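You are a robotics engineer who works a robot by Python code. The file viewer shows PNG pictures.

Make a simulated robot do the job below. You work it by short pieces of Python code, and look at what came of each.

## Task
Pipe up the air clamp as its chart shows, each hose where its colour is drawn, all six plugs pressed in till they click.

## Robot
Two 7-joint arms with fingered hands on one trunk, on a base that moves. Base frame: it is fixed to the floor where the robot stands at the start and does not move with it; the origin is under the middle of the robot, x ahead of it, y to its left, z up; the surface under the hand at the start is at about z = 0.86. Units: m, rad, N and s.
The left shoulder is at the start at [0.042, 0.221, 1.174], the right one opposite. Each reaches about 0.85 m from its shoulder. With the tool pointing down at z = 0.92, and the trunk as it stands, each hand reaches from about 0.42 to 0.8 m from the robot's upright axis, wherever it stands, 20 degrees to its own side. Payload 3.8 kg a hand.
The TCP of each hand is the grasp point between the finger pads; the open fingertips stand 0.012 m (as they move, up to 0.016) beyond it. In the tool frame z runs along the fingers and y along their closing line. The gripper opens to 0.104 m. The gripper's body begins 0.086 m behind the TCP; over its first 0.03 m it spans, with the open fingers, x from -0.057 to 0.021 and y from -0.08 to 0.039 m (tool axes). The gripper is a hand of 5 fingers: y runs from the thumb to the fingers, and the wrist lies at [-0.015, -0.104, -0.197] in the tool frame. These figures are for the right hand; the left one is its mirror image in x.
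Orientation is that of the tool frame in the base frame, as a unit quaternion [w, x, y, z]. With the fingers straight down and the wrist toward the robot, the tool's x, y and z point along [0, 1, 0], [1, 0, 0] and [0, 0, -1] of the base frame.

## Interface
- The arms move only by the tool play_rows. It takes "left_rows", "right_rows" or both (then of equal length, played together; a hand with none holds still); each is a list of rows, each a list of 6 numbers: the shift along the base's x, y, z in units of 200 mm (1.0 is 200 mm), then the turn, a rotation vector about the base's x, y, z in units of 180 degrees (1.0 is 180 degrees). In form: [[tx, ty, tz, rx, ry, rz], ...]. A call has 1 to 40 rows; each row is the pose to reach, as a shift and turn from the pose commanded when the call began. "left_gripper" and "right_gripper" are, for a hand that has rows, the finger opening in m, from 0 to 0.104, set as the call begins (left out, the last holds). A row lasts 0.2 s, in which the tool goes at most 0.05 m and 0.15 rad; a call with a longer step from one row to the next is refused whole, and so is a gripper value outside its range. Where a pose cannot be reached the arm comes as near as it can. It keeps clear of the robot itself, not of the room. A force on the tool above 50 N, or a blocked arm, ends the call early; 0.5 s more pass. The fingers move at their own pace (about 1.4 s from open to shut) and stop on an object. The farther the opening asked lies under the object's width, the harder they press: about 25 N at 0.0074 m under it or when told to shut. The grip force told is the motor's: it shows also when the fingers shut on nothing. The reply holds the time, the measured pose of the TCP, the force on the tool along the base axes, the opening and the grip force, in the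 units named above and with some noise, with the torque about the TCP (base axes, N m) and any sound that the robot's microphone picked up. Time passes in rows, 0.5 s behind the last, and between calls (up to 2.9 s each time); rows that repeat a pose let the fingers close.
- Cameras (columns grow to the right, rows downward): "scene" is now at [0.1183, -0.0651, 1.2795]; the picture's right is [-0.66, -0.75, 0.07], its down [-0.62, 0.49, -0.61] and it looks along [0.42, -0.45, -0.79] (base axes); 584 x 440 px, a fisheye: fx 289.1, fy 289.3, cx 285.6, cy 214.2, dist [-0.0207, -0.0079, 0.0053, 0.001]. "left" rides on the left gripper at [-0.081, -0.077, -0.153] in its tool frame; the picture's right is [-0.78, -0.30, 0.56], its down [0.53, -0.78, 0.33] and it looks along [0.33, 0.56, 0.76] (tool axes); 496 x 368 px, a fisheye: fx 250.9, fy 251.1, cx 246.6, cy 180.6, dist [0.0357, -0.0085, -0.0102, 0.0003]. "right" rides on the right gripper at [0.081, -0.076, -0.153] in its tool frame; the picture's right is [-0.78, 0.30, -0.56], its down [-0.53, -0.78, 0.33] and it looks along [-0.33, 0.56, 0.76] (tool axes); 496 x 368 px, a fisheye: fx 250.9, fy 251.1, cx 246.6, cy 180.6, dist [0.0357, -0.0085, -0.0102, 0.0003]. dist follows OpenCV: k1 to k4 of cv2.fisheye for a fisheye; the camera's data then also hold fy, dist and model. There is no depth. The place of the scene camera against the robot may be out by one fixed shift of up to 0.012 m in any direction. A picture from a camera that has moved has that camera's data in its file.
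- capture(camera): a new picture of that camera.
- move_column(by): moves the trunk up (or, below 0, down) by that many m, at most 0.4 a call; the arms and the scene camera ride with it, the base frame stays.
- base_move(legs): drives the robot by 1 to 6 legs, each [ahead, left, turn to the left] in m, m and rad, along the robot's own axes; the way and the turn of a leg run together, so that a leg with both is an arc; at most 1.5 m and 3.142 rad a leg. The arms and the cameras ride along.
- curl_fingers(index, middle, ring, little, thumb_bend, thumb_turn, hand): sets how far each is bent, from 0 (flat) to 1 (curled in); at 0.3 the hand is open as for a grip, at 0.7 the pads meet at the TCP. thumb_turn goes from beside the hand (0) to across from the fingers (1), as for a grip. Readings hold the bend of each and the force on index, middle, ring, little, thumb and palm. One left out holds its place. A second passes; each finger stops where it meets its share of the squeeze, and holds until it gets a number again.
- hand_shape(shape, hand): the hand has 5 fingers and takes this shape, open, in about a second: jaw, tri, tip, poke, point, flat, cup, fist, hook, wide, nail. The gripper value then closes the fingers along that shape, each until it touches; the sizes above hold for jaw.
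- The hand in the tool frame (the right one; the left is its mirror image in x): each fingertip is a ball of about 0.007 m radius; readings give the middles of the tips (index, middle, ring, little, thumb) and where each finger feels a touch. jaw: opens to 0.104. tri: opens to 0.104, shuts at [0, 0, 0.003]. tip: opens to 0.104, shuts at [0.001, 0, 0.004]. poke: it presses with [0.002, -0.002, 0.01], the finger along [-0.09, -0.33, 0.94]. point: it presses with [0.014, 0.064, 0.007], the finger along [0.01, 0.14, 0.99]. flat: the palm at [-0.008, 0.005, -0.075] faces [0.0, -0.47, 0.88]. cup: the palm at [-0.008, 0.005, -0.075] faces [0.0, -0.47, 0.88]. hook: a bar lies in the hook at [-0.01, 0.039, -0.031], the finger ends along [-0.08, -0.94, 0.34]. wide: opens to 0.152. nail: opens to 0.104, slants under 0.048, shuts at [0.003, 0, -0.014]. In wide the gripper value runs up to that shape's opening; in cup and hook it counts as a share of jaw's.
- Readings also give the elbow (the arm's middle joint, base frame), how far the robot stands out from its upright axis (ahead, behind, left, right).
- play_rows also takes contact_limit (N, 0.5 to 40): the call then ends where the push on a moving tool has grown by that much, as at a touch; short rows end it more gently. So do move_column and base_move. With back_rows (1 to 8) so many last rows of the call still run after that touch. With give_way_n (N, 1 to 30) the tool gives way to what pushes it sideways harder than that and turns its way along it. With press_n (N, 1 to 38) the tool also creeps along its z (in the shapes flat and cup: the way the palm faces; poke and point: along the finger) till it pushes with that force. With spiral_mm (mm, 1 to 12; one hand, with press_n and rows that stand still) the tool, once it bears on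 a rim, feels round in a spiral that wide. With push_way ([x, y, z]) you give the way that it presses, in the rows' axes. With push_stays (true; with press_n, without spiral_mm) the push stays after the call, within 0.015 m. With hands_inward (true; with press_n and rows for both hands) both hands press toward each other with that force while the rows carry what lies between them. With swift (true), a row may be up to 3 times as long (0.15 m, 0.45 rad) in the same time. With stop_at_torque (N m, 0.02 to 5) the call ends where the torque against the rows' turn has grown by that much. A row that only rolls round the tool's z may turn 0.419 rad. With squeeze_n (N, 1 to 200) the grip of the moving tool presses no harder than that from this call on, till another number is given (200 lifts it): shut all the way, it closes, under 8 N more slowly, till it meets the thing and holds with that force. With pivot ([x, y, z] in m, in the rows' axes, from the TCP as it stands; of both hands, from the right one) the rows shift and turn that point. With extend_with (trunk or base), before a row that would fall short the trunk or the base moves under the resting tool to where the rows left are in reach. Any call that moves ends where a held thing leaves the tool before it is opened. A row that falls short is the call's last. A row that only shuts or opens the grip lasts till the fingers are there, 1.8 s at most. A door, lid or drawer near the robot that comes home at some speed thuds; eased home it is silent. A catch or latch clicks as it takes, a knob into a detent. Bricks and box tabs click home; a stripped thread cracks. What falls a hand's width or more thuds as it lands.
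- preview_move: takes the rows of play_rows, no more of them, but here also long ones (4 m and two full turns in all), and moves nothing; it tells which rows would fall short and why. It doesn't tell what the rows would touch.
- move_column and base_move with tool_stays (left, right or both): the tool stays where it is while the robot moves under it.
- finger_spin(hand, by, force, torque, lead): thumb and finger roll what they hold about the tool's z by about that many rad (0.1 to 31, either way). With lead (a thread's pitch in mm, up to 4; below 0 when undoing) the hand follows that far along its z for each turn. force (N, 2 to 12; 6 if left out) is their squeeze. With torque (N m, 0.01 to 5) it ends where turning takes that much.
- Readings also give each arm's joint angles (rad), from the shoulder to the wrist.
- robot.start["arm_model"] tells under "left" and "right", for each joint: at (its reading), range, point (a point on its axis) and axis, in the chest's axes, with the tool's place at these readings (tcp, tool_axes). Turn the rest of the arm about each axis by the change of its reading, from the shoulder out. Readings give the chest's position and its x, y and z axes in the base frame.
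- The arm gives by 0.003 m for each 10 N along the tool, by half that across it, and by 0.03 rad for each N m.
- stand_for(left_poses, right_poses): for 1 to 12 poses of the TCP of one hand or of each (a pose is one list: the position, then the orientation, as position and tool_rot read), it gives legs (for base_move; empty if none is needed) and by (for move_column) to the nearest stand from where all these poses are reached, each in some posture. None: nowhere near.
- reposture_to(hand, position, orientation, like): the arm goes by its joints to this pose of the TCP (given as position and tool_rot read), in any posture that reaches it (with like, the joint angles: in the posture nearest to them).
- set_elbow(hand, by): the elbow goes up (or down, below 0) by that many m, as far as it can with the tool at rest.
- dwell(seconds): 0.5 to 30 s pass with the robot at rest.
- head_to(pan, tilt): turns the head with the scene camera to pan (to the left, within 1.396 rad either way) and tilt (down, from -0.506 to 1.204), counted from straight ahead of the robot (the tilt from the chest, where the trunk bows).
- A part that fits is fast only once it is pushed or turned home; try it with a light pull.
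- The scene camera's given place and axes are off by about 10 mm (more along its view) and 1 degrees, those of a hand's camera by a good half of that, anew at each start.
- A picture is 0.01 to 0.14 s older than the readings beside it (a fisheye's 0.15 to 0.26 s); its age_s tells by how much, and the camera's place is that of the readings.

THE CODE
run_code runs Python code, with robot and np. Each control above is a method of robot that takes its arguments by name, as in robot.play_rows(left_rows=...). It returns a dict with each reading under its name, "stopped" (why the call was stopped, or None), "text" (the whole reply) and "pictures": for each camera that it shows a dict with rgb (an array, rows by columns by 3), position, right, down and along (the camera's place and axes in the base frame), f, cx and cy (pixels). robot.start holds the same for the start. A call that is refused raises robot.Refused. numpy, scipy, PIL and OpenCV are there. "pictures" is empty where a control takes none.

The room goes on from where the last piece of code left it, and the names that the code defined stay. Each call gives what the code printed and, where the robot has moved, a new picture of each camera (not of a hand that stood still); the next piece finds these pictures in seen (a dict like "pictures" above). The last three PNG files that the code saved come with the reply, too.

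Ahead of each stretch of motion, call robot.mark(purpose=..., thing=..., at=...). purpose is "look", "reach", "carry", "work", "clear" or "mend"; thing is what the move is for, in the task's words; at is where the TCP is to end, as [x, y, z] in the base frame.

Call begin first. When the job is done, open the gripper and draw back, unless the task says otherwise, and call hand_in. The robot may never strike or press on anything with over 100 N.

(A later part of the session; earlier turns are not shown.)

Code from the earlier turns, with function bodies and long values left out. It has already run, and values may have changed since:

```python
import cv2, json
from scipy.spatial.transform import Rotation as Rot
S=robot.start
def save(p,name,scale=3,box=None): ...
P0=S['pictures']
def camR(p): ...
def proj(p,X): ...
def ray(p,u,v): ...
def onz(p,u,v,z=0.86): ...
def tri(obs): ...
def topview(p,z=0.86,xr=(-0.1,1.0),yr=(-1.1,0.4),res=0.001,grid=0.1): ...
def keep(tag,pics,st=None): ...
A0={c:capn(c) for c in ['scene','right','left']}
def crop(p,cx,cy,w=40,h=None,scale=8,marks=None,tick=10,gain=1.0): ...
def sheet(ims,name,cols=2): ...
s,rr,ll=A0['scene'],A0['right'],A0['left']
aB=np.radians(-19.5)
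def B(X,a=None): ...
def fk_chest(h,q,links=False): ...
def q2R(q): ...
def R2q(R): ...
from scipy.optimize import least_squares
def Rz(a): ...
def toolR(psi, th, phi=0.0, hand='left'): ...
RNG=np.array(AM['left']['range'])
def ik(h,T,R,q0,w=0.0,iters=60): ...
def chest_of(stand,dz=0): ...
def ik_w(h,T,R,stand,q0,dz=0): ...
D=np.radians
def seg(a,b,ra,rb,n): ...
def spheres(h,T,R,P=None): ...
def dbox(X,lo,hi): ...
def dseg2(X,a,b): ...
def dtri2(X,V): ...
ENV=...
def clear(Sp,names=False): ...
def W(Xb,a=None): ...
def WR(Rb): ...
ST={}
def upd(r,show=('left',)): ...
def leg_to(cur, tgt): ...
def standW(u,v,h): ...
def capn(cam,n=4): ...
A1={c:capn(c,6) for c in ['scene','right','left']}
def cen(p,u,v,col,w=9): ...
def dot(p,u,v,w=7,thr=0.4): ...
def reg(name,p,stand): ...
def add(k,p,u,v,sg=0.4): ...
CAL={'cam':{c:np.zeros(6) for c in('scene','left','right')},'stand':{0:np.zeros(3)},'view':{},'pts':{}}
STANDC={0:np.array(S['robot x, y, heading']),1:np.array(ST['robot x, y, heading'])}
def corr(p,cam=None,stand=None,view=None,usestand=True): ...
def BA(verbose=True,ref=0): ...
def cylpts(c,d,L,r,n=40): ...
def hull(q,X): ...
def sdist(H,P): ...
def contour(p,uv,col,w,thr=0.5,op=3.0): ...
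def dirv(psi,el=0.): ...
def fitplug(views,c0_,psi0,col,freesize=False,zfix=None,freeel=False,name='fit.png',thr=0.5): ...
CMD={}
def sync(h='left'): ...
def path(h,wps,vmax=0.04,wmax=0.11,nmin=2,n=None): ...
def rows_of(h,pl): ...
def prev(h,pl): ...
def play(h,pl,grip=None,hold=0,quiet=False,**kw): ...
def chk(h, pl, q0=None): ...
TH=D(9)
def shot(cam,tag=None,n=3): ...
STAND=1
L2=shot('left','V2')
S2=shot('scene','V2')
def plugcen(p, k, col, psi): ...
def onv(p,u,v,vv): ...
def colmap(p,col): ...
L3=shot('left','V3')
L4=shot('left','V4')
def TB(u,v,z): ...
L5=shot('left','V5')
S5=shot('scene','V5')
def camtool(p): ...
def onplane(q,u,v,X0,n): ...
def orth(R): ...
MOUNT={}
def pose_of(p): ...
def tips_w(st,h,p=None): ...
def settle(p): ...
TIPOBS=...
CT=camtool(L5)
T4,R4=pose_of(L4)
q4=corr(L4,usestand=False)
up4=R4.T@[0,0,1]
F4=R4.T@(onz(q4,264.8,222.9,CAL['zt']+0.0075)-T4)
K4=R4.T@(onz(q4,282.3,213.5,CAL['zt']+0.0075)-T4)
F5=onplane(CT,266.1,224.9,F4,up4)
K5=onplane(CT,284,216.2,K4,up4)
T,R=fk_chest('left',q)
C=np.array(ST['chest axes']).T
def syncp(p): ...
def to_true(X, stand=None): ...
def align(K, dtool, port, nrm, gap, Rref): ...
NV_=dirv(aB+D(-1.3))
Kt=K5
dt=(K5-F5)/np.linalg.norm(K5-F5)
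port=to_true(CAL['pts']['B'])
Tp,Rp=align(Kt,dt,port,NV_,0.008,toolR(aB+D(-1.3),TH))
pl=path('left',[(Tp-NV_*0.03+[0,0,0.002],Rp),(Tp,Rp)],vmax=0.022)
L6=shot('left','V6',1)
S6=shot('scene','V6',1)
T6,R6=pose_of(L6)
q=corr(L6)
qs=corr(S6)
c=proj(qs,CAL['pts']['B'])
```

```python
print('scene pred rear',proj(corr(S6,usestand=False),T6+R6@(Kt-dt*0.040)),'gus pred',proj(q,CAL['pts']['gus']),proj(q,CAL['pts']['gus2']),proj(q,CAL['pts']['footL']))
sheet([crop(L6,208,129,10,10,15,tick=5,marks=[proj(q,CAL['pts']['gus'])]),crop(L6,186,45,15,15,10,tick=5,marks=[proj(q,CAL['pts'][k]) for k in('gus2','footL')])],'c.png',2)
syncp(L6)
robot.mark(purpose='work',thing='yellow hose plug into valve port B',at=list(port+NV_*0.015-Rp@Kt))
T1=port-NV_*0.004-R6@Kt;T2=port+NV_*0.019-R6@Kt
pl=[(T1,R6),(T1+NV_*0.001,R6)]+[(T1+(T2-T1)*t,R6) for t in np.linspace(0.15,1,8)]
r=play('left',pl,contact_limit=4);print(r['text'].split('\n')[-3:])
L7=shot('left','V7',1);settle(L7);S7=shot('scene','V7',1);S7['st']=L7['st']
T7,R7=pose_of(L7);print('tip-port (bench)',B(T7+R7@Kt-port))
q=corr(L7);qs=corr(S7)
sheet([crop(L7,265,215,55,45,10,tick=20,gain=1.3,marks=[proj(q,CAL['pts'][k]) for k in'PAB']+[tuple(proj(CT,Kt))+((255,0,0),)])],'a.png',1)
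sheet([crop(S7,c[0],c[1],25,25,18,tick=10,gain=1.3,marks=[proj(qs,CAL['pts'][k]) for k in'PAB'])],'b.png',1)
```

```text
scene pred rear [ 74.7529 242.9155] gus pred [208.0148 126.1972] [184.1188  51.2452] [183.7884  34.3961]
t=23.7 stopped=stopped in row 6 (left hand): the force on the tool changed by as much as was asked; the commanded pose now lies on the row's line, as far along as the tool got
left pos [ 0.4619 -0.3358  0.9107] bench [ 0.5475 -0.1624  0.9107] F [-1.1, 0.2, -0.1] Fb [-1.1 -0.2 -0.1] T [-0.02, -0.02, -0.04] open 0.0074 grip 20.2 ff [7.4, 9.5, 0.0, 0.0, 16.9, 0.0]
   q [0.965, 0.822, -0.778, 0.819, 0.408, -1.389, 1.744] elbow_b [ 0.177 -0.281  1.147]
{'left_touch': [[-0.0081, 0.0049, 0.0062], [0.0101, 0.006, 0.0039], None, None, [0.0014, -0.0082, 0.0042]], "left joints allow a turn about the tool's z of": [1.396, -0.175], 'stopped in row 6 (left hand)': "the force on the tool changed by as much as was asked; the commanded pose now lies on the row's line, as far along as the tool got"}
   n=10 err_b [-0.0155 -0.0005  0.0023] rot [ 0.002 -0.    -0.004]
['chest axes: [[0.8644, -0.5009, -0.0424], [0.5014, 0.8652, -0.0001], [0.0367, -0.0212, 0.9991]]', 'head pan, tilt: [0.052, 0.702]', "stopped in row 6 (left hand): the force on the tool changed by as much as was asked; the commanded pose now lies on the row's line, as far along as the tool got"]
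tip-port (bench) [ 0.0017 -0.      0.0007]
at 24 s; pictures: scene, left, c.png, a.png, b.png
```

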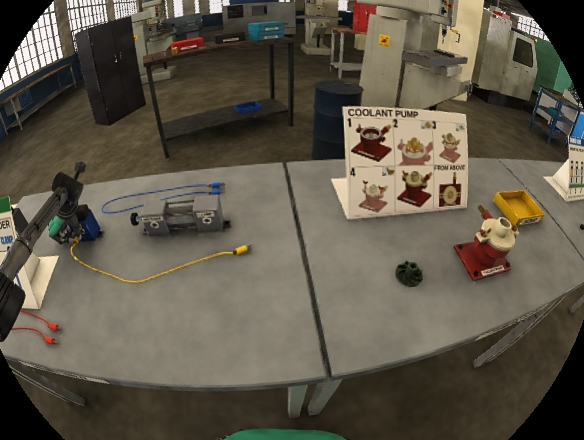

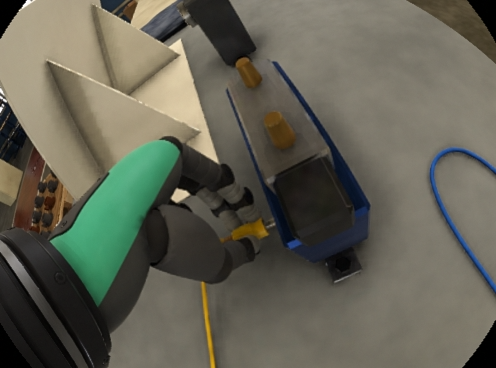

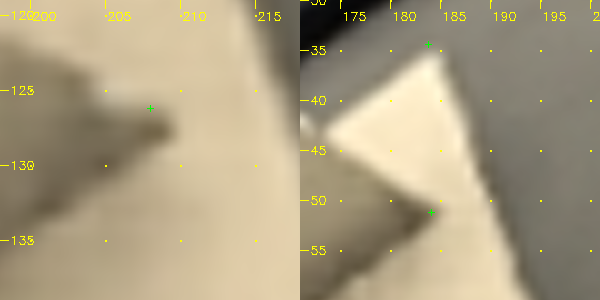

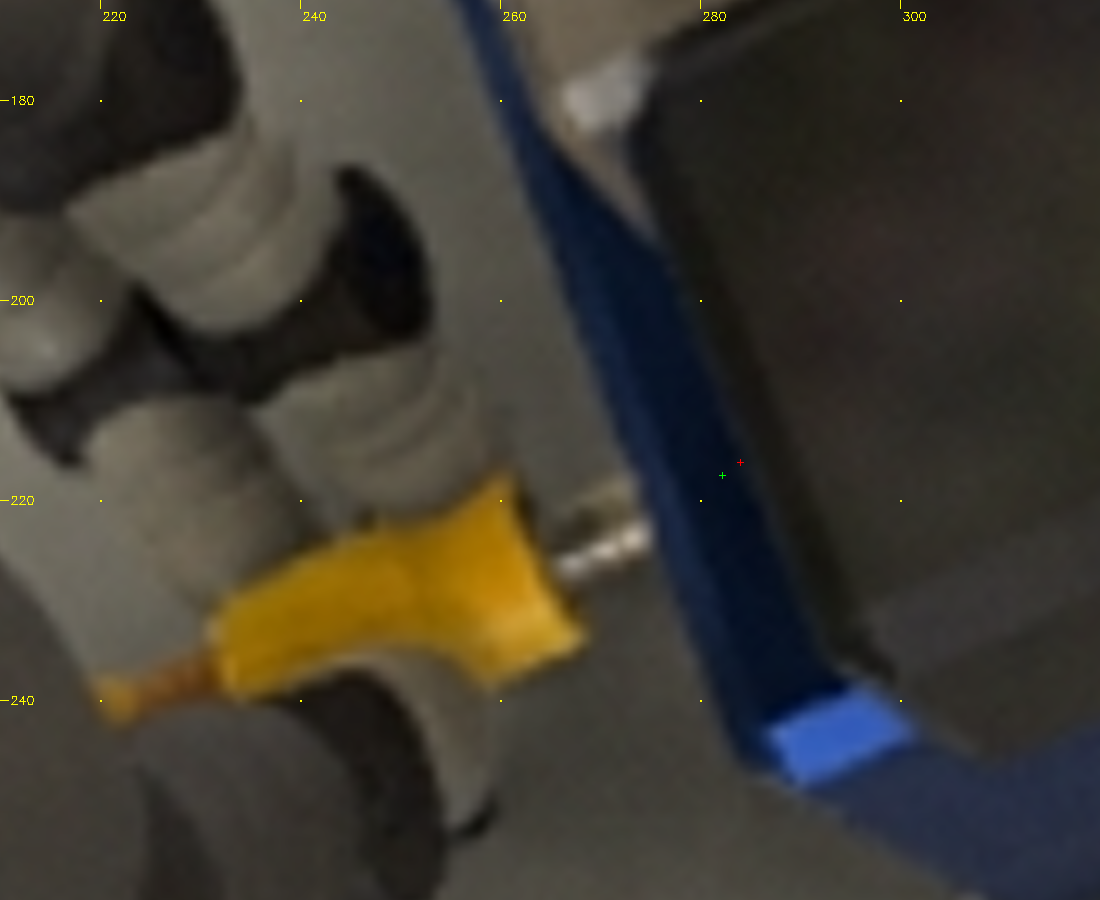

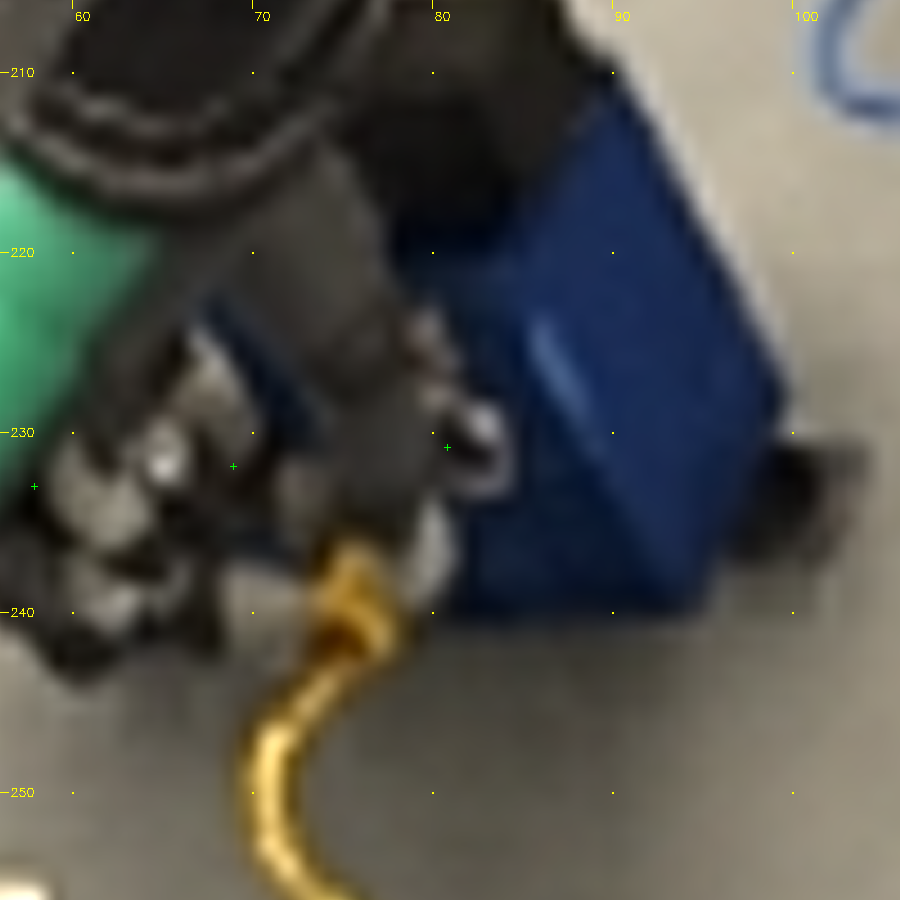

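```python
def stand_rows(n): return [[0.,0,0,0,0,0]]*n
r=robot.play_rows(left_rows=stand_rows(5),press_n=14,spiral_mm=5,push_way=[float(x) for x in NV_]);upd(r);print(r['text'].split('\n')[-2:]);sync()
L8=shot('left','V8',1);settle(L8);S8=shot('scene','V8',1);S8['st']=L8['st']
T8,R8=pose_of(L8);print('tip-port (bench)',B(T8+R8@Kt-port))
q=corr(L8);qs=corr(S8)
sheet([crop(L8,265,215,55,45,10,tick=20,gain=1.3,marks=[proj(q,CAL['pts'][k]) for k in'PAB']+[tuple(proj(CT,Kt))+((255,0,0),)])],'a.png',1)
sheet([crop(S8,c[0],c[1],25,25,18,tick=10,gain=1.3,marks=[proj(qs,CAL['pts'][k]) for k in'PAB'])],'b.png',1)
```

```text
t=28.8 stopped=stopped in row 5 (left hand): the held thing left the tool; the commanded pose is now the measured one
left pos [ 0.4671 -0.3364  0.9094] bench [ 0.5526 -0.1612  0.9094] F [-0.3, 1.0, 0.0] Fb [-0.6  0.8  0. ] T [0.02, 0.02, -0.03] open 0.0003 grip 16.4 ff [0.1, 0.0, 0.0, 0.1, 0.0, 0.1]
   q [0.991, 0.794, -0.775, 0.764, 0.393, -1.37, 1.726] elbow_b [ 0.18  -0.289  1.15 ]
{'left_mean force': [-4.39, 1.27, 0.6], 'right_mean force': [-0.04, -0.07, 0.03], "left joints allow a turn about the tool's z of": [1.396, -0.175], 'the left tool went since the first touch': [0.0046, -0.0013, -0.0003], 'stopped in row 5 (left hand)': 'the held thing left the tool; the commanded pose is now the measured one'}
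['head pan, tilt: [0.052, 0.702]', 'stopped in row 5 (left hand): the held thing left the tool; the commanded pose is now the measured one']
tip-port (bench) [ 0.0075 -0.0008  0.0014]
at 29 s; pictures: scene, left, a.png, b.png
```

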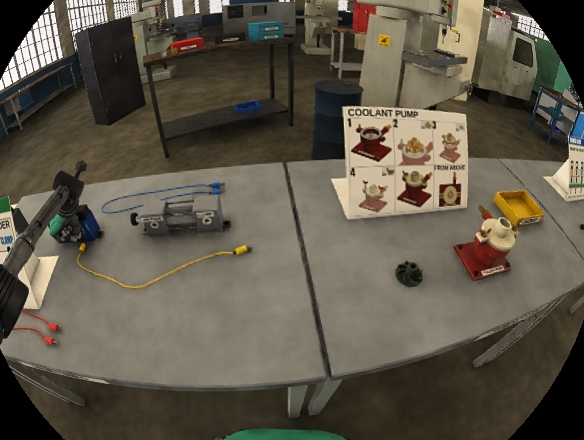

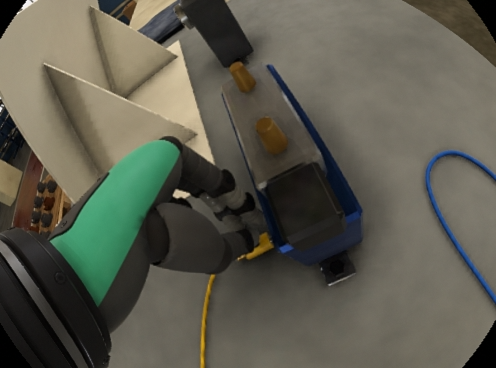

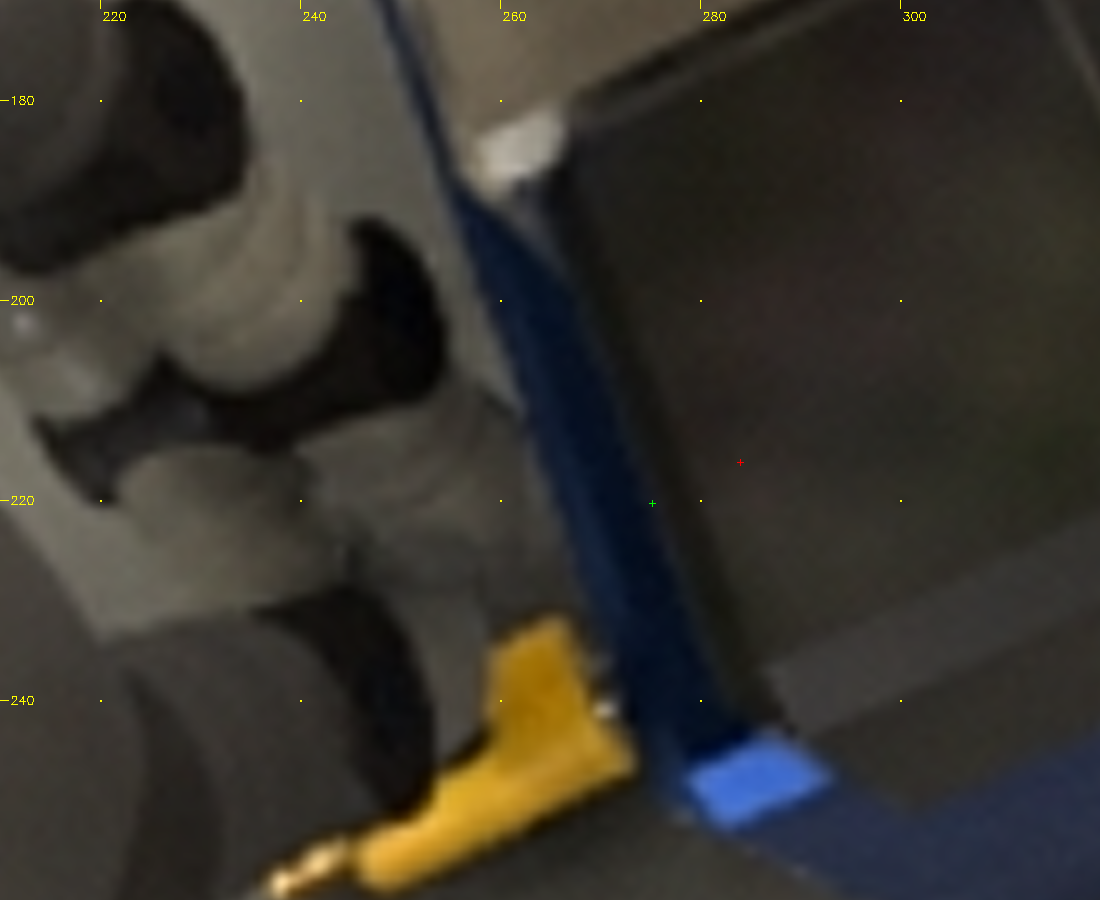

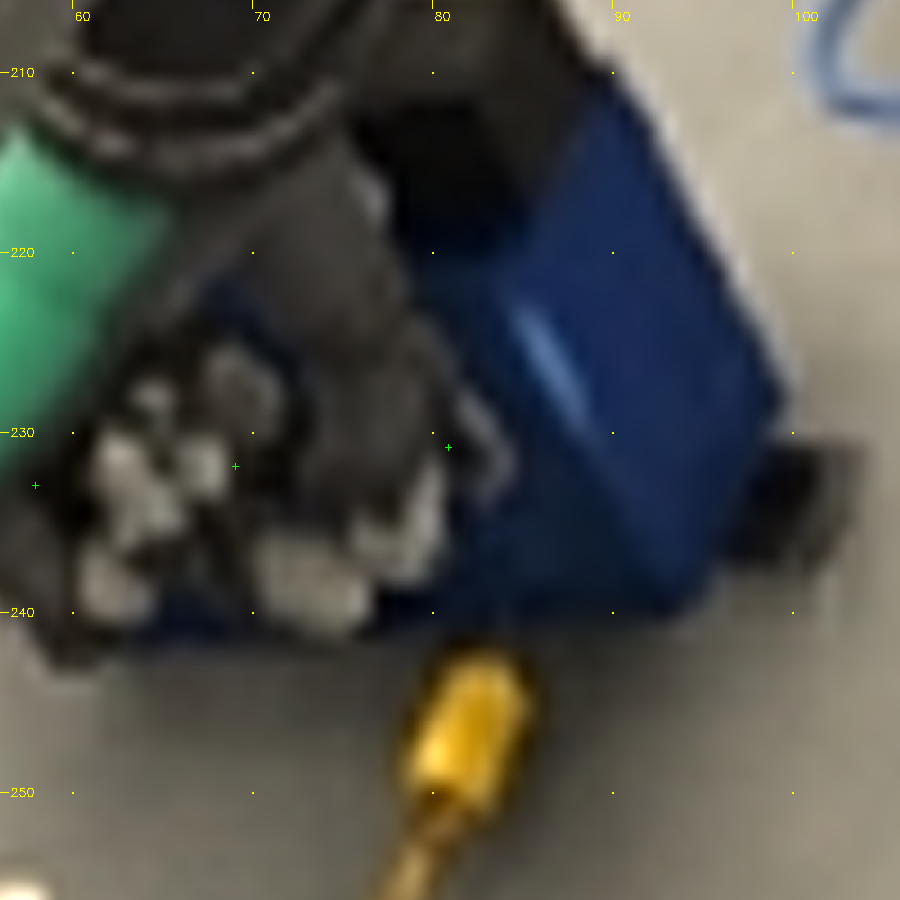

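```python
xs=fitplug([S8],TB(0.543,-0.168,0.868),aB,'y',zfix=0.8682,name='a.png')
y2n=onz(corr(S8),242,250.5,0.868);xy2=fitplug([S8],y2n,aB-D(60),'y',zfix=0.8682,name='b.png')
print('front face from left cam',B(onz(corr(L8),269,239,0.8682)),'nut',B(onz(corr(L8),241,256.5,0.8682)))
c0=np.array([-0.019,0.0,1.257]);C0=Rot.from_rotvec([0,0.044,0]).as_matrix()
HS=np.array(seg((0,-0.045,-0.11),(0,-0.036,-0.05),0.018,0.012,4)+seg((0,-0.036,-0.05),(0,-0.015,0.003),0.012,0.007,4)
 +seg((0.013,0.025,-0.075),(0.011,0.031,-0.04),0.011,0.009,3)+seg((0.011,0.031,-0.04),(0.009,0.013,0.004),0.009,0.007,3)
 +seg((-0.047,0.02,-0.08),(-0.046,0.012,-0.035),0.011,0.009,3)
 +[[-0.018,-0.025,-0.11,0.034],[-0.018,0.005,-0.095,0.03],[-0.015,-0.06,-0.138,0.036],[-0.015,-0.082,-0.168,0.036],[-0.015,-0.104,-0.197,0.045],[0.085,-0.083,-0.162,0.025]])
HSOPEN=np.array([[0.006,0.059,0.003,0.008],[-0.028,0.06,0,0.008],[-0.043,0.057,-0.019,0.008],[0,-0.06,0.002,0.009],[0.012,0.055,-0.035,0.01],[-0.03,0.055,-0.035,0.01],[0,-0.055,-0.04,0.013]])
def spheres(h,T,R,P=None,open_=False):
    H=np.vstack([HS,HSOPEN]) if open_ else HS.copy()
    if h=='left': H[:,0]*=-1
    out=np.c_[H[:,:3]@R.T+T,H[:,3]]
    if P is not None: out=np.vstack([out,seg(P[5],P[4],0.028,0.032,8),seg(P[4],P[3],0.045,0.06,3),seg(P[3],P[1],0.045,0.06,6)])
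    return out
ENV.update(gus=[0.012,0.26],gt=[(0.332,0.863),(0.515,0.863),(0.453,1.062)])
ENV['boxes'].update(valve=([0.5765,-0.197,0.86],[0.635,-0.04,0.933]),valvetop=([0.584,-0.19,0.93],[0.625,-0.065,0.98]),cyl=([0.567,-0.585,0.86],[0.635,-0.33,0.935]),
   reg=([0.5855,0.121,0.86],[0.64,0.183,0.985]),gauge=([0.568,0.134,0.947],[0.59,0.17,0.983]),knob=([0.595,0.134,0.98],[0.63,0.17,1.012]),
   chart2=([0.55,-1.36,0.86],[0.76,-0.92,1.13]),pump=([0.28,-1.32,0.86],[0.45,-1.18,1.0]),imp=([0.33,-1.05,0.86],[0.38,-0.99,0.895]))
# mask of the right hand in its own camera (pixels that are the same in two views)
d_=np.abs(A0['right']['rgb'].astype(float)-A1['right']['rgb']).max(2)
HM=np.zeros((368,496),np.uint8);cv2.fillPoly(HM,[np.array([(245,165),(275,142),(325,132),(385,165),(440,225),(496,225),(496,368),(375,368),(372,335),(335,270),(275,298),(215,320),(202,300),(245,265),(275,218),(310,203),(280,195),(262,185)])],1)
HD=cv2.distanceTransform(1-HM,cv2.DIST_L2,3)
def view_search(portsb,stand,leftS,q0,n=4000,seed=0,dist=(0.2,0.36)):
    rng=np.random.default_rng(seed);mp,mR=MOUNT['right'];pc=np.mean(portsb,0);out=[]
    for i in range(n):
        az=rng.uniform(D(18),D(42));el=rng.uniform(D(5),D(24));ds=rng.uniform(*dist)
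        dv=np.array([np.sin(az)*np.cos(el),np.cos(az)*np.cos(el),-np.sin(el)]);cam=pc-dv*ds
        px=np.array([rng.uniform(90,380),rng.uniform(50,300)])
        if HD[int(px[1]),int(px[0])]<45: continue
        a=(px-[246.6,180.6])/251;t=np.linalg.norm(a);dc=np.r_[a/t*np.sin(t),np.cos(t)]
        ax=np.cross(dc,dv);Rc=Rot.from_rotvec(dv*rng.uniform(-np.pi,np.pi)).as_matrix()@Rot.from_rotvec(ax/np.linalg.norm(ax)*np.arccos(dc@dv)).as_matrix()
        R=Rc@mR.T;T=cam-R@mp;Sp=spheres('right',T,R,open_=True)
        if min(v.min() for v in clear(Sp).values())<0.035: continue
        if (np.linalg.norm(Sp[:,None,:3]-leftS[None,:,:3],axis=2)-Sp[:,None,3]-leftS[None,:,3]).min()<0.05: continue
        q,e,P=ik_w('right',T,R,stand,q0)
        if e>1e-3: continue
        Sp=spheres('right',T,R,P,open_=True);cl=min(v.min() for v in clear(Sp).values());dl=(np.linalg.norm(Sp[:,None,:3]-leftS[None,:,:3],axis=2)-Sp[:,None,3]-leftS[None,:,3]).min()
        if cl<0.035 or dl<0.05: continue
        mg=np.minimum(q-RNG[:,0],RNG[:,1]-q).min()
        out.append(dict(T=T,R=R,q=q,cam=cam,az=np.degrees(az),el=np.degrees(el),ds=ds,px=px,cl=cl,dl=dl,mg=mg,cost=ds/0.05+np.degrees(el)/10+np.linalg.norm(q-q0)+2*t+(0.3-min(mg,0.3))*5))
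    out.sort(key=lambda o:o['cost']);return out
def leftsph(poses_,stand,q0=(1.0,0.6,-0.9,1.2,0.4,-1.6,1.9)):
    L=[]
    for T,R in poses_:
        q,e,P=ik_w('left',T,R,stand,q0);L.append(spheres('left',np.array(T),R,P));print('  left',np.round(T,3),'err %.3f'%e,np.round(q,2))
    return np.vstack(L)
qR=np.array(ST['right_joint angles'])
for stand in [(-0.03,-0.56,D(0)),(-0.03,-0.58,D(10))]:
    print(stand);LS=leftsph([([0.56,-0.167,0.91],toolR(0,TH)),([0.50,-0.167,0.88],toolR(0,TH))],stand)
    leftsph([([0.77,-0.567,0.874],toolR(D(-88),TH)),([0.55,-0.558,0.91],toolR(0,TH)),([0.55,-0.558,0.91],toolR(0,TH,D(-15))),([0.55,-0.415,0.91],toolR(0,TH))],stand)
    o=view_search([[0.5765,-0.167,0.904]],stand,LS,qR,n=2500)
    for k in o[:4]: print({a:(np.round(b,2).tolist()) for a,b in k.items() if a!='R'},'z',np.round(k['R'][:,2],2),'y',np.round(k['R'][:,1],2))
```

```text
plug [ 0.4557 -0.3351  0.8682] bench [ 0.5414 -0.1638  0.8682] psi_b -1.1 el -0.0 L 0.0250 r 0.0094 cost 19.0
plug [ 0.2456 -0.7673  0.8682] bench [ 0.4877 -0.6413  0.8682] psi_b -61.2 el -0.0 L 0.0250 r 0.0083 cost 12.3
front face from left cam [ 0.5575 -0.1657  0.8682] nut [ 0.5268 -0.1695  0.8682]
(-0.03, -0.56, np.float64(0.0))
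  left [ 0.56  -0.167  0.91 ] err 0.000 [ 0.96  0.65 -0.92  1.17  0.37 -1.66  1.95]
  left [ 0.5   -0.167  0.88 ] err 0.000 [ 0.78  0.8  -0.89  1.46  0.39 -1.69  2.07]
  left [ 0.77  -0.567  0.874] err 0.116 [ 1.25 -0.19 -1.48  0.15  1.1  -0.58  0.62]
  left [ 0.55  -0.558  0.91 ] err 0.003 [ 1.32 -0.4  -1.52  0.27  0.76 -1.67  2.35]
  left [ 0.55  -0.558  0.91 ] err 0.000 [ 1.1  -0.13 -0.96  0.79  0.36 -1.78  2.33]
  left [ 0.55  -0.415  0.91 ] err 0.000 [ 1.03  0.16 -1.04  1.06  0.27 -1.92  2.23]
(-0.03, -0.58, np.float64(0.17453292519943295))
  left [ 0.56  -0.167  0.91 ] err 0.000 [ 1.11  0.37 -1.    0.85  0.32 -1.52  1.84]
  left [ 0.5   -0.167  0.88 ] err 0.000 [ 0.93  0.56 -0.98  1.23  0.33 -1.61  1.95]
  left [ 0.77  -0.567  0.874] err 0.166 [ 1.19 -0.23 -1.52  0.33  0.91 -0.66  0.74]
  left [ 0.55  -0.558  0.91 ] err 0.026 [ 1.31 -0.4  -1.57  0.47  0.76 -1.66  2.36]
  left [ 0.55  -0.558  0.91 ] err 0.000 [ 1.28 -0.4  -1.23  0.37  0.63 -1.56  2.25]
  left [ 0.55  -0.415  0.91 ] err 0.000 [ 1.12 -0.07 -1.1   0.79  0.25 -1.78  2.14]
at 29 s; pictures: a.png, b.png
```

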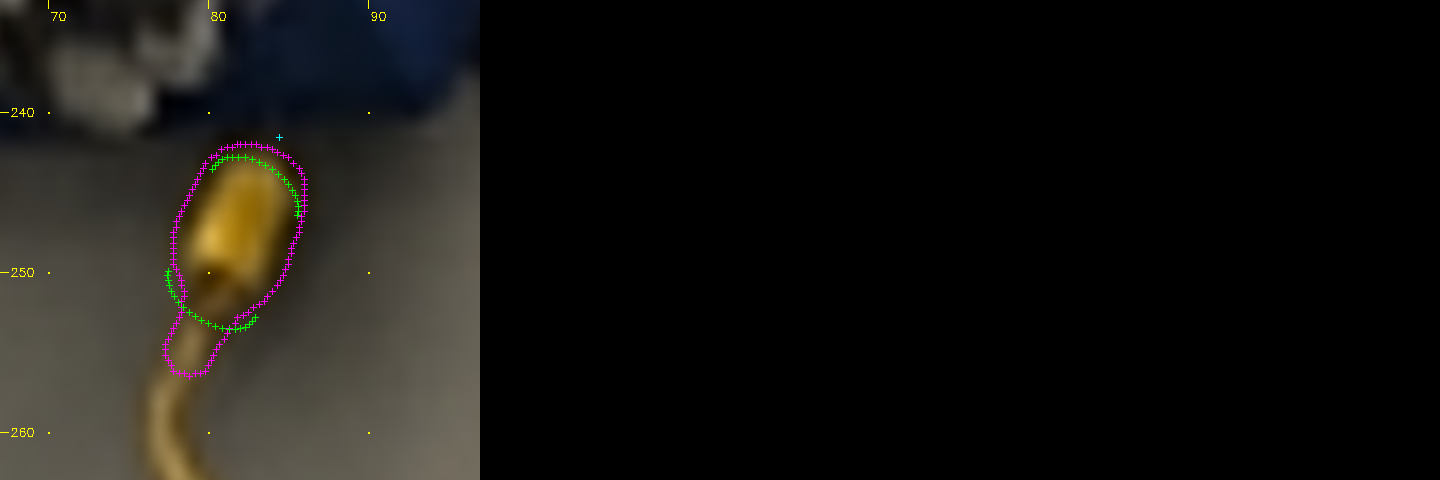

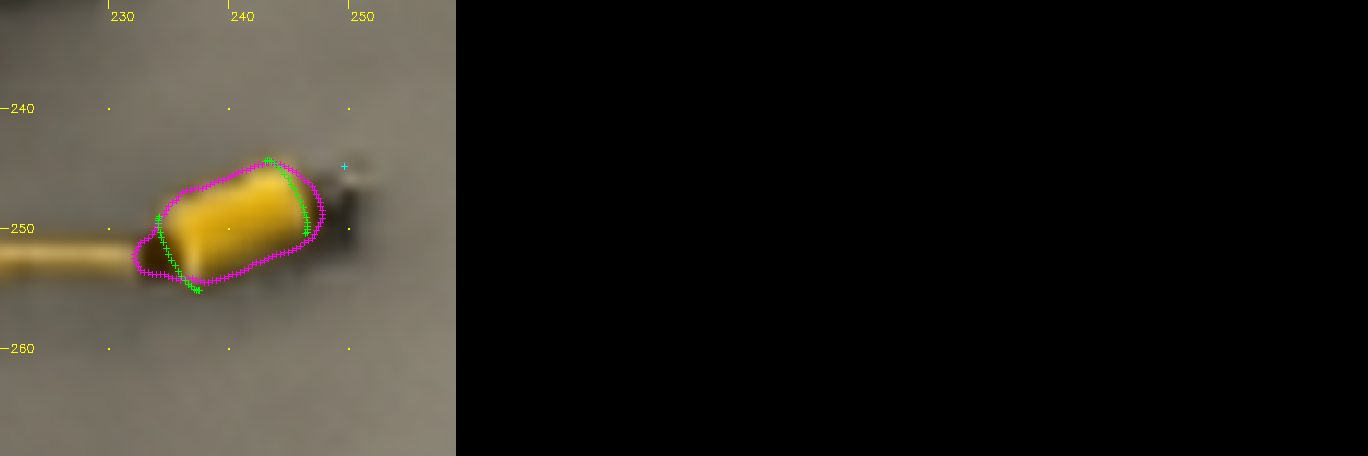

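```python
from scipy.optimize import minimize
CAMN={k:A1['right'][k] for k in('f','fy','cx','cy','dist')}
def view_eval(q,stand,portsb,leftS,h='right',chest=None):
    c,C=chest_of(stand) if chest is None else chest
    t,r,P,A=fk_chest(h,q,True);T=C@t+c;R=C@r;P=P@C.T+c;mp,mR=MOUNT[h];cam=T+R@mp;Rc=R@mR
    pc=np.mean(portsb,0);dv=pc-cam;ds=np.linalg.norm(dv);dv/=ds
    az=np.degrees(np.arctan2(dv[0],abs(dv[1])));el=np.degrees(np.arcsin(-dv[2]))
    dc=(np.array(portsb)-cam)@Rc;th=np.arctan2(np.hypot(dc[:,0],dc[:,1]),dc[:,2]);px=dc[:,:2]/np.hypot(dc[:,0],dc[:,1])[:,None]*th[:,None]*255+[246.6,180.6]
    pxm=px if h=='right' else np.c_[493-px[:,0],px[:,1]]
    hd=min(float(cv2.getRectSubPix(HDS,(1,1),(float(np.clip(u,0,495)),float(np.clip(v,0,367))))[0,0]) for u,v in pxm)
    edge=min(px[:,0].min(),496-px[:,0].max(),px[:,1].min(),368-px[:,1].max())
    Sp=spheres(h,T,R,P,open_=True);cl=min(v.min() for v in clear(Sp).values());dl=(np.linalg.norm(Sp[:,None,:3]-leftS[None,:,:3],axis=2)-Sp[:,None,3]-leftS[None,:,3]).min()
    return dict(T=T,R=R,q=np.array(q),cam=cam,az=az,el=el,ds=ds,px=px,hd=hd,edge=edge,cl=cl,dl=dl,th=th.max(),elbow=P[3])
HDS=(HD-cv2.distanceTransform(HM,cv2.DIST_L2,3)).astype(np.float32)
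def view_opt(portsb,stand,leftS,q0,starts=6,seed=0,h='right',chest=None,wq=0.35,elmax=18,azr=(18,40)):
    rng=np.random.default_rng(seed);out=[]
    def res(q):
        o=view_eval(q,stand,portsb,leftS,h,chest);p=lambda x:max(x,0)
        return np.r_[(o['ds']-0.18)/0.08,p(o['el']-elmax)/4,p(azr[0]-o['az'])/2,p(o['az']-azr[1])/4,p(45-o['hd'])/8,p(45-o['edge'])/8,p(0.04-o['cl'])/0.004,p(0.06-o['dl'])/0.006,o['th']/0.7,wq*(q-q0)]
    for i in range(starts):
        qi=np.clip(q0+(rng.normal(0,0.9,7) if i else 0),RNG[:,0]+0.16,RNG[:,1]-0.16)
        o=least_squares(res,qi,bounds=(RNG[:,0]+0.15,RNG[:,1]-0.15),diff_step=None,max_nfev=40,jac=lambda q:np.array([(res(q+0.003*e)-res(q-0.003*e))/0.006 for e in np.eye(7)]).T)
        e=view_eval(o.x,stand,portsb,leftS,h,chest);e['cost']=o.cost;out.append(e)
    out.sort(key=lambda o:o['cost']);return out
def showv(o,n=3):
    for k in o[:n]: print({a:(np.round(b,2).tolist()) for a,b in k.items() if a!='R'},'z',np.round(k['R'][:,2],2),'y',np.round(k['R'][:,1],2))
import time;t0=time.time()
for stand in [(-0.10,-0.66,D(-10.5)),(-0.02,-0.56,D(0)),(-0.02,-0.52,D(12))]:
    print(stand);LS=leftsph([([0.56,-0.167,0.91],toolR(0,TH)),([0.50,-0.167,0.88],toolR(0,TH))],stand)
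    showv(view_opt([[0.5765,-0.167,0.904]],stand,LS,qR,starts=4),2)
print(time.time()-t0)
```

```text
(-0.1, -0.66, np.float64(-0.1832595714594046))
  left [ 0.56  -0.167  0.91 ] err 0.000 [ 1.03  0.78 -0.83  0.73  0.42 -1.37  1.73]
  left [ 0.5   -0.167  0.88 ] err 0.000 [ 0.76  0.99 -0.78  1.14  0.5  -1.43  1.91]
{'T': [0.32, -0.4, 0.96], 'q': [0.75, -0.05, -1.27, 1.21, 1.59, -0.36, 0.78], 'cam': [0.32, -0.55, 1.08], 'az': 33.75, 'el': 20.72, 'ds': 0.49, 'px': [[231.63, 80.11]], 'hd': 77.07, 'edge': 80.11, 'cl': 0.04, 'dl': 0.13, 'th': 0.4, 'elbow': [0.08, -0.88, 1.04], 'cost': 8.78} z [-0.31  0.95 -0.1 ] y [ 0.91  0.27 -0.3 ]
{'T': [0.24, -0.45, 0.99], 'q': [0.35, 0.15, -1.1, 1.59, 1.69, -0.38, 0.96], 'cam': [0.26, -0.63, 1.03], 'az': 34.13, 'el': 13.08, 'ds': 0.57, 'px': [[216.48, 47.34]], 'hd': 114.64, 'edge': 47.34, 'cl': 0.04, 'dl': 0.15, 'th': 0.54, 'elbow': [-0.02, -0.92, 0.98], 'cost': 12.84} z [-0.19  0.91  0.36] y [ 0.73  0.38 -0.57]
(-0.02, -0.56, np.float64(0.0))
  left [ 0.56  -0.167  0.91 ] err 0.000 [ 0.94  0.68 -0.91  1.24  0.38 -1.68  1.97]
  left [ 0.5   -0.167  0.88 ] err 0.000 [ 0.76  0.83 -0.89  1.5   0.4  -1.7   2.09]
{'T': [0.42, -0.39, 0.92], 'q': [0.64, 0.25, -0.96, 1.4, 1.49, -0.62, 0.02], 'cam': [0.37, -0.51, 1.06], 'az': 31.01, 'el': 21.54, 'ds': 0.43, 'px': [[248.63, 107.39]], 'hd': 43.98, 'edge': 107.39, 'cl': 0.04, 'dl': 0.1, 'th': 0.29, 'elbow': [0.18, -0.83, 1.03], 'cost': 5.78} z [-0.35  0.73 -0.59] y [0.82 0.54 0.19]
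{'T': [0.46, -0.5, 0.94], 'q': [0.52, 0.36, -1.01, 1.9, -0.17, -1.04, 1.0], 'cam': [0.32, -0.47, 1.05], 'az': 40.54, 'el': 20.15, 'ds': 0.43, 'px': [[79.75, 50.4]], 'hd': 205.29, 'edge': 50.4, 'cl': 0.04, 'dl': 0.18, 'th': 0.83, 'elbow': [0.14, -0.86, 1.01], 'cost': 6.17} z [ 0.37  0.21 -0.9 ] y [0.88 0.22 0.41]
(-0.02, -0.52, np.float64(0.20943951023931956))
  left [ 0.56  -0.167  0.91 ] err 0.000 [ 1.1   0.27 -1.03  0.93  0.29 -1.62  1.93]
  left [ 0.5   -0.167  0.88 ] err 0.000 [ 0.93  0.45 -1.03  1.28  0.29 -1.71  2.03]
{'T': [0.35, -0.32, 0.93], 'q': [0.47, 0.31, -0.76, 1.46, 1.73, -0.87, -0.24], 'cam': [0.36, -0.47, 1.06], 'az': 35.97, 'el': 22.28, 'ds': 0.4, 'px': [[365.51, 104.2]], 'hd': 43.91, 'edge': 104.2, 'cl': 0.04, 'dl': 0.06, 'th': 0.55, 'elbow': [0.2, -0.77, 1.01], 'cost': 5.0} z [-0.62  0.62 -0.47] y [0.61 0.77 0.21]
{'T': [0.32, -0.4, 0.95], 'q': [0.11, 0.57, -0.56, 1.96, 1.41, -0.73, 0.52], 'cam': [0.34, -0.54, 1.09], 'az': 33.0, 'el': 22.3, 'ds': 0.48, 'px': [[268.66, 58.9]], 'hd': 81.98, 'edge': 58.9, 'cl': 0.04, 'dl': 0.13, 'th': 0.49, 'elbow': [0.12, -0.86, 1.0], 'cost': 8.03} z [-0.52  0.8  -0.31] y [ 0.85  0.5  -0.14]
12.410665512084961
at 29 s; pictures: none, as the robot has not moved
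```

```python
sheet([crop(L5,385,150,50,50,10,gain=2.0),crop(S8,80,232,28,20,18,gain=2.2,tick=5)],'a.png',2)
def faceview(p,u0,vr,zr,res=0.0002,tilt=0.0,gain=1.6):
    vs=np.arange(vr[1],vr[0],-res);zs=np.arange(zr[1],zr[0],-res);V,Z=np.meshgrid(vs,zs);U=u0+tilt*(V-np.mean(vr))
    X=np.stack([U,V,Z],-1)@Rz(aB).T;uv=proj(corr(p),X).astype(np.float32)
    im=np.clip(cv2.remap(np.asarray(p['rgb']).astype(np.float32),uv[...,0],uv[...,1],cv2.INTER_CUBIC)*gain,0,255).astype(np.uint8)
    for z in np.arange(np.ceil(zr[0]/0.01)*0.01,zr[1],0.01):
        r=int(round((zr[1]-z)/res));im[r:r+1,::6]=(255,255,0);cv2.putText(im,'%.2f'%z,(2,r-2),0,0.4,(255,255,0),1)
    for v in np.arange(np.ceil(vr[0]/0.01)*0.01,vr[1],0.01):
        c=int(round((vr[1]-v)/res));im[::6,c:c+1]=(255,255,0);cv2.putText(im,'%d'%round(v*100),(c+2,12),0,0.4,(255,255,0),1)
    return im
sheet([faceview(p,0.578,(-0.205,-0.03),(0.85,0.945),tilt=0.028) for p in(L5,S2,s,rr)],'b.png',2)
```

```text
at 29 s; pictures: b.png
```

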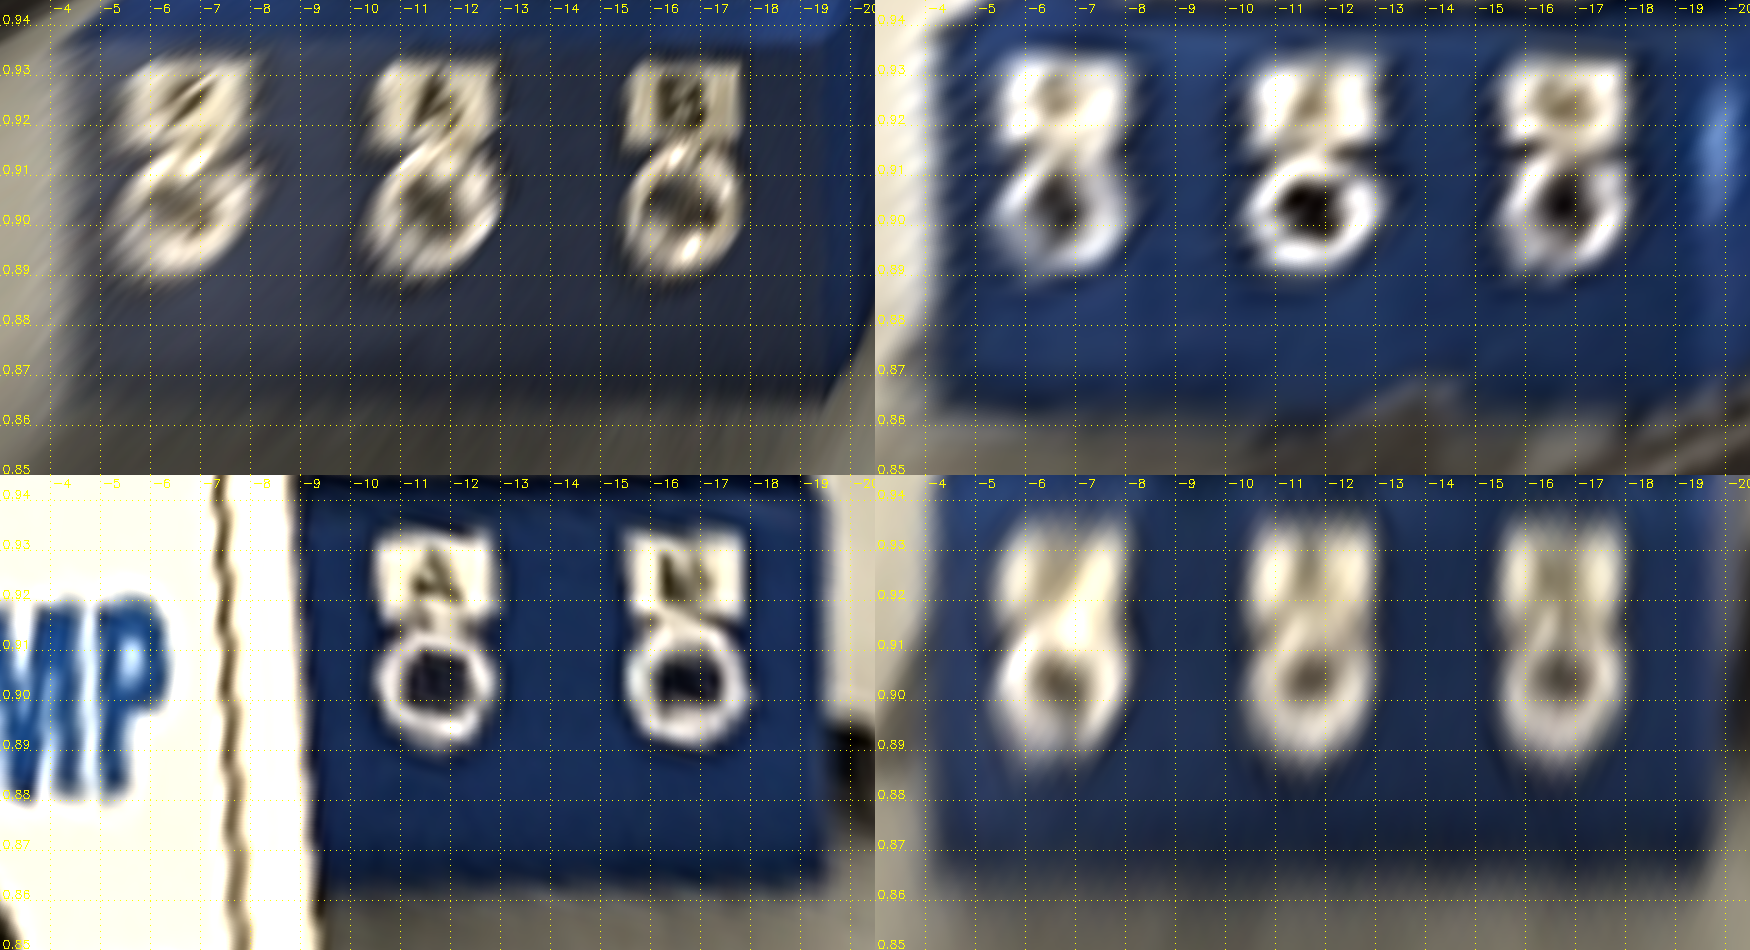

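```python
def colmap(p,col):
    im=np.asarray(p['rgb']).astype(np.float32);R,G,Bc=im[...,0],im[...,1],im[...,2]
    m={'y':np.minimum(R,G*1.25)-Bc,'r':R-np.maximum(G,Bc),'b':Bc-R}[col]
    return 200*m/(im.max(2)+90)
syncp(L8)
AHEAD=0.004
psi=aB+D(3);cpl=to_true(TB(0.545,-0.167,0.8685));Rg=toolR(psi,TH);Tg=cpl-AHEAD*dirv(psi);Tg[2]=0.874
robot.mark(purpose='mend',thing='yellow hose plug that slipped',at=list(Tg))
r=play('left',path('left',[(Tg+[0,0,0.022],Rg)],n=3),grip=0.028,hold=1)
L9=shot('left','V9',1);settle(L9)
x=fitplug([L9],cpl,psi,'y',zfix=0.8683,name='b.png')
sheet([crop(L9,258,232,35,25,14,gain=1.5,tick=5)],'a.png',1)
```

```text
t=30.0 stopped=None
left pos [ 0.4557 -0.3346  0.8962] bench [ 0.5413 -0.1633  0.8962] F [0.6, 0.1, 1.0] Fb [0.5 0.3 1. ] T [0.02, 0.02, -0.02] open 0.0269 grip 0.0 ff [0.0, 0.0, 0.1, 0.0, 0.1, 0.0]
   q [0.951, 0.794, -0.768, 0.791, 0.386, -1.403, 1.803] elbow_b [ 0.177 -0.286  1.142]
{"left joints allow a turn about the tool's z of": [1.396, -0.175]}
   n=4 err_b [0.0021 0.001  0.0002] rot [0.002 0.002 0.002]
plug [ 0.4584 -0.337   0.8683] bench [ 0.5446 -0.1647  0.8683] psi_b 0.7 el 0.0 L 0.0250 r 0.0078 cost 5.6
at 30 s; pictures: scene, left, b.png, a.png
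```

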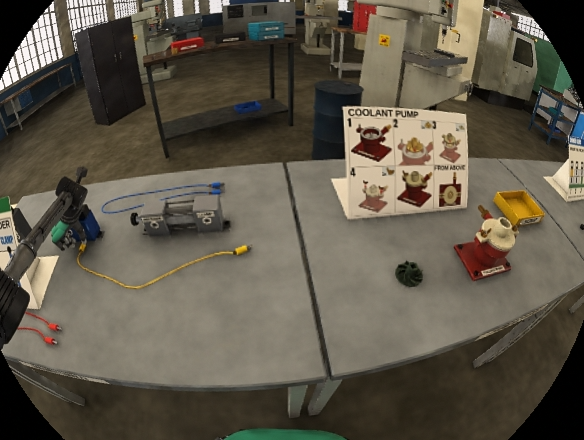

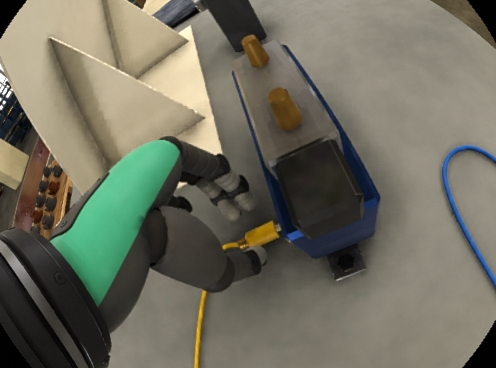

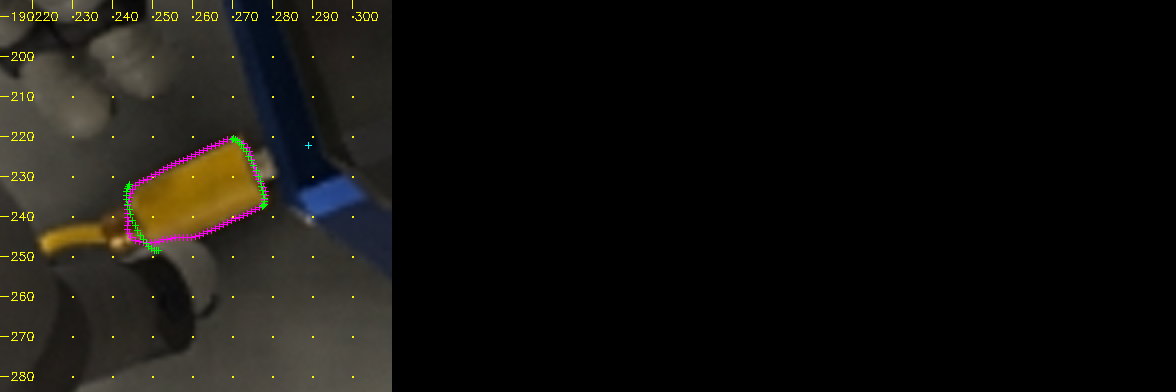

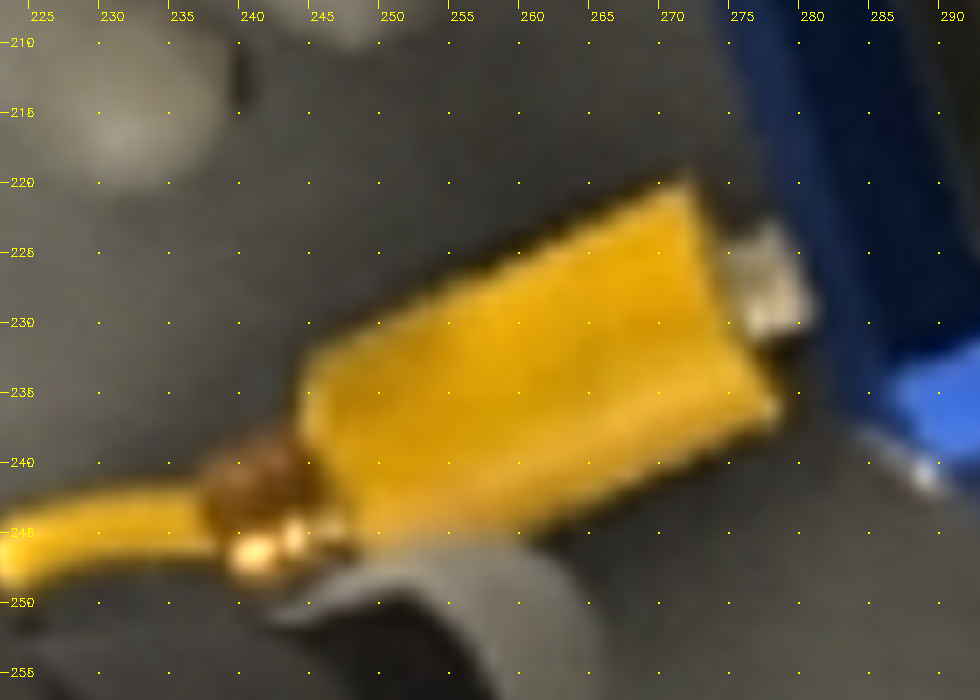

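```python
def grasp_pose(x,ahead=None,th=None):
    ahead=AHEAD if ahead is None else ahead;th=TH if th is None else th
    sd=CAL['stand'].get(STAND,np.zeros(3));psi=x[3]-sd[2];R=toolR(psi,th);T=to_true(x[:3])-ahead*dirv(psi)+0.001*R[:,1];T[2]=0.8735
    return T,R
def descend(T,R,p):
    syncp(p);T0=CMD['left'][0];n=max(3,int(np.ceil((T0[2]-T[2]+0.003)/0.005)))
    pl=[(np.r_[(T0+(T-T0)*min(1,2.0*(i+1)/n))[:2],T0[2]+(T[2]-0.003-T0[2])*(i+1)/n],R) for i in range(n)]
    return play('left',pl,contact_limit=3)
Tg,Rg=grasp_pose(x)
r=descend(Tg,Rg,L9)
La=shot('left','V10',1);settle(La);Ta,Ra=pose_of(La);print('pose',B(Ta),'target',B(Tg))
xa=fitplug([La],x[:3],x[3],'y',zfix=0.8683,name='b.png');print('plug in tool',Ra.T@(to_true(xa[:3])-Ta))
```

```text
t=31.9 stopped=stopped in row 6 (left hand): the force on the tool changed by as much as was asked; the commanded pose now lies on the row's line, as far along as the tool got
left pos [ 0.4532 -0.3311  0.873 ] bench [ 0.5377 -0.1608  0.873 ] F [0.6, -0.2, 0.3] Fb [0.6 0.  0.3] T [0.0, -0.01, -0.01] open 0.0282 grip 0.1 ff [0.0, 0.7, 0.0, 0.0, 0.0, 0.0]
   q [0.908, 0.794, -0.763, 0.777, 0.389, -1.332, 1.784] elbow_b [ 0.171 -0.288  1.137]
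{'left_touch': [None, [0.0129, 0.0189, 0.0117], None, None, None], "left joints allow a turn about the tool's z of": [1.222, -0.175], 'stopped in row 6 (left hand)': "the force on the tool changed by as much as was asked; the commanded pose now lies on the row's line, as far along as the tool got"}
   n=6 err_b [-0.001  -0.0001  0.0025] rot [-0.003  0.004 -0.005]
pose [ 0.5368 -0.1597  0.8721] target [ 0.5387 -0.1608  0.8735]
plug [ 0.458  -0.3376  0.8683] bench [ 0.5444 -0.1653  0.8683] psi_b 1.0 el 0.0 L 0.0250 r 0.0078 cost 3.2
plug in tool [-0.0051 -0.0027  0.0046]
at 32 s; pictures: scene, left, b.png
```

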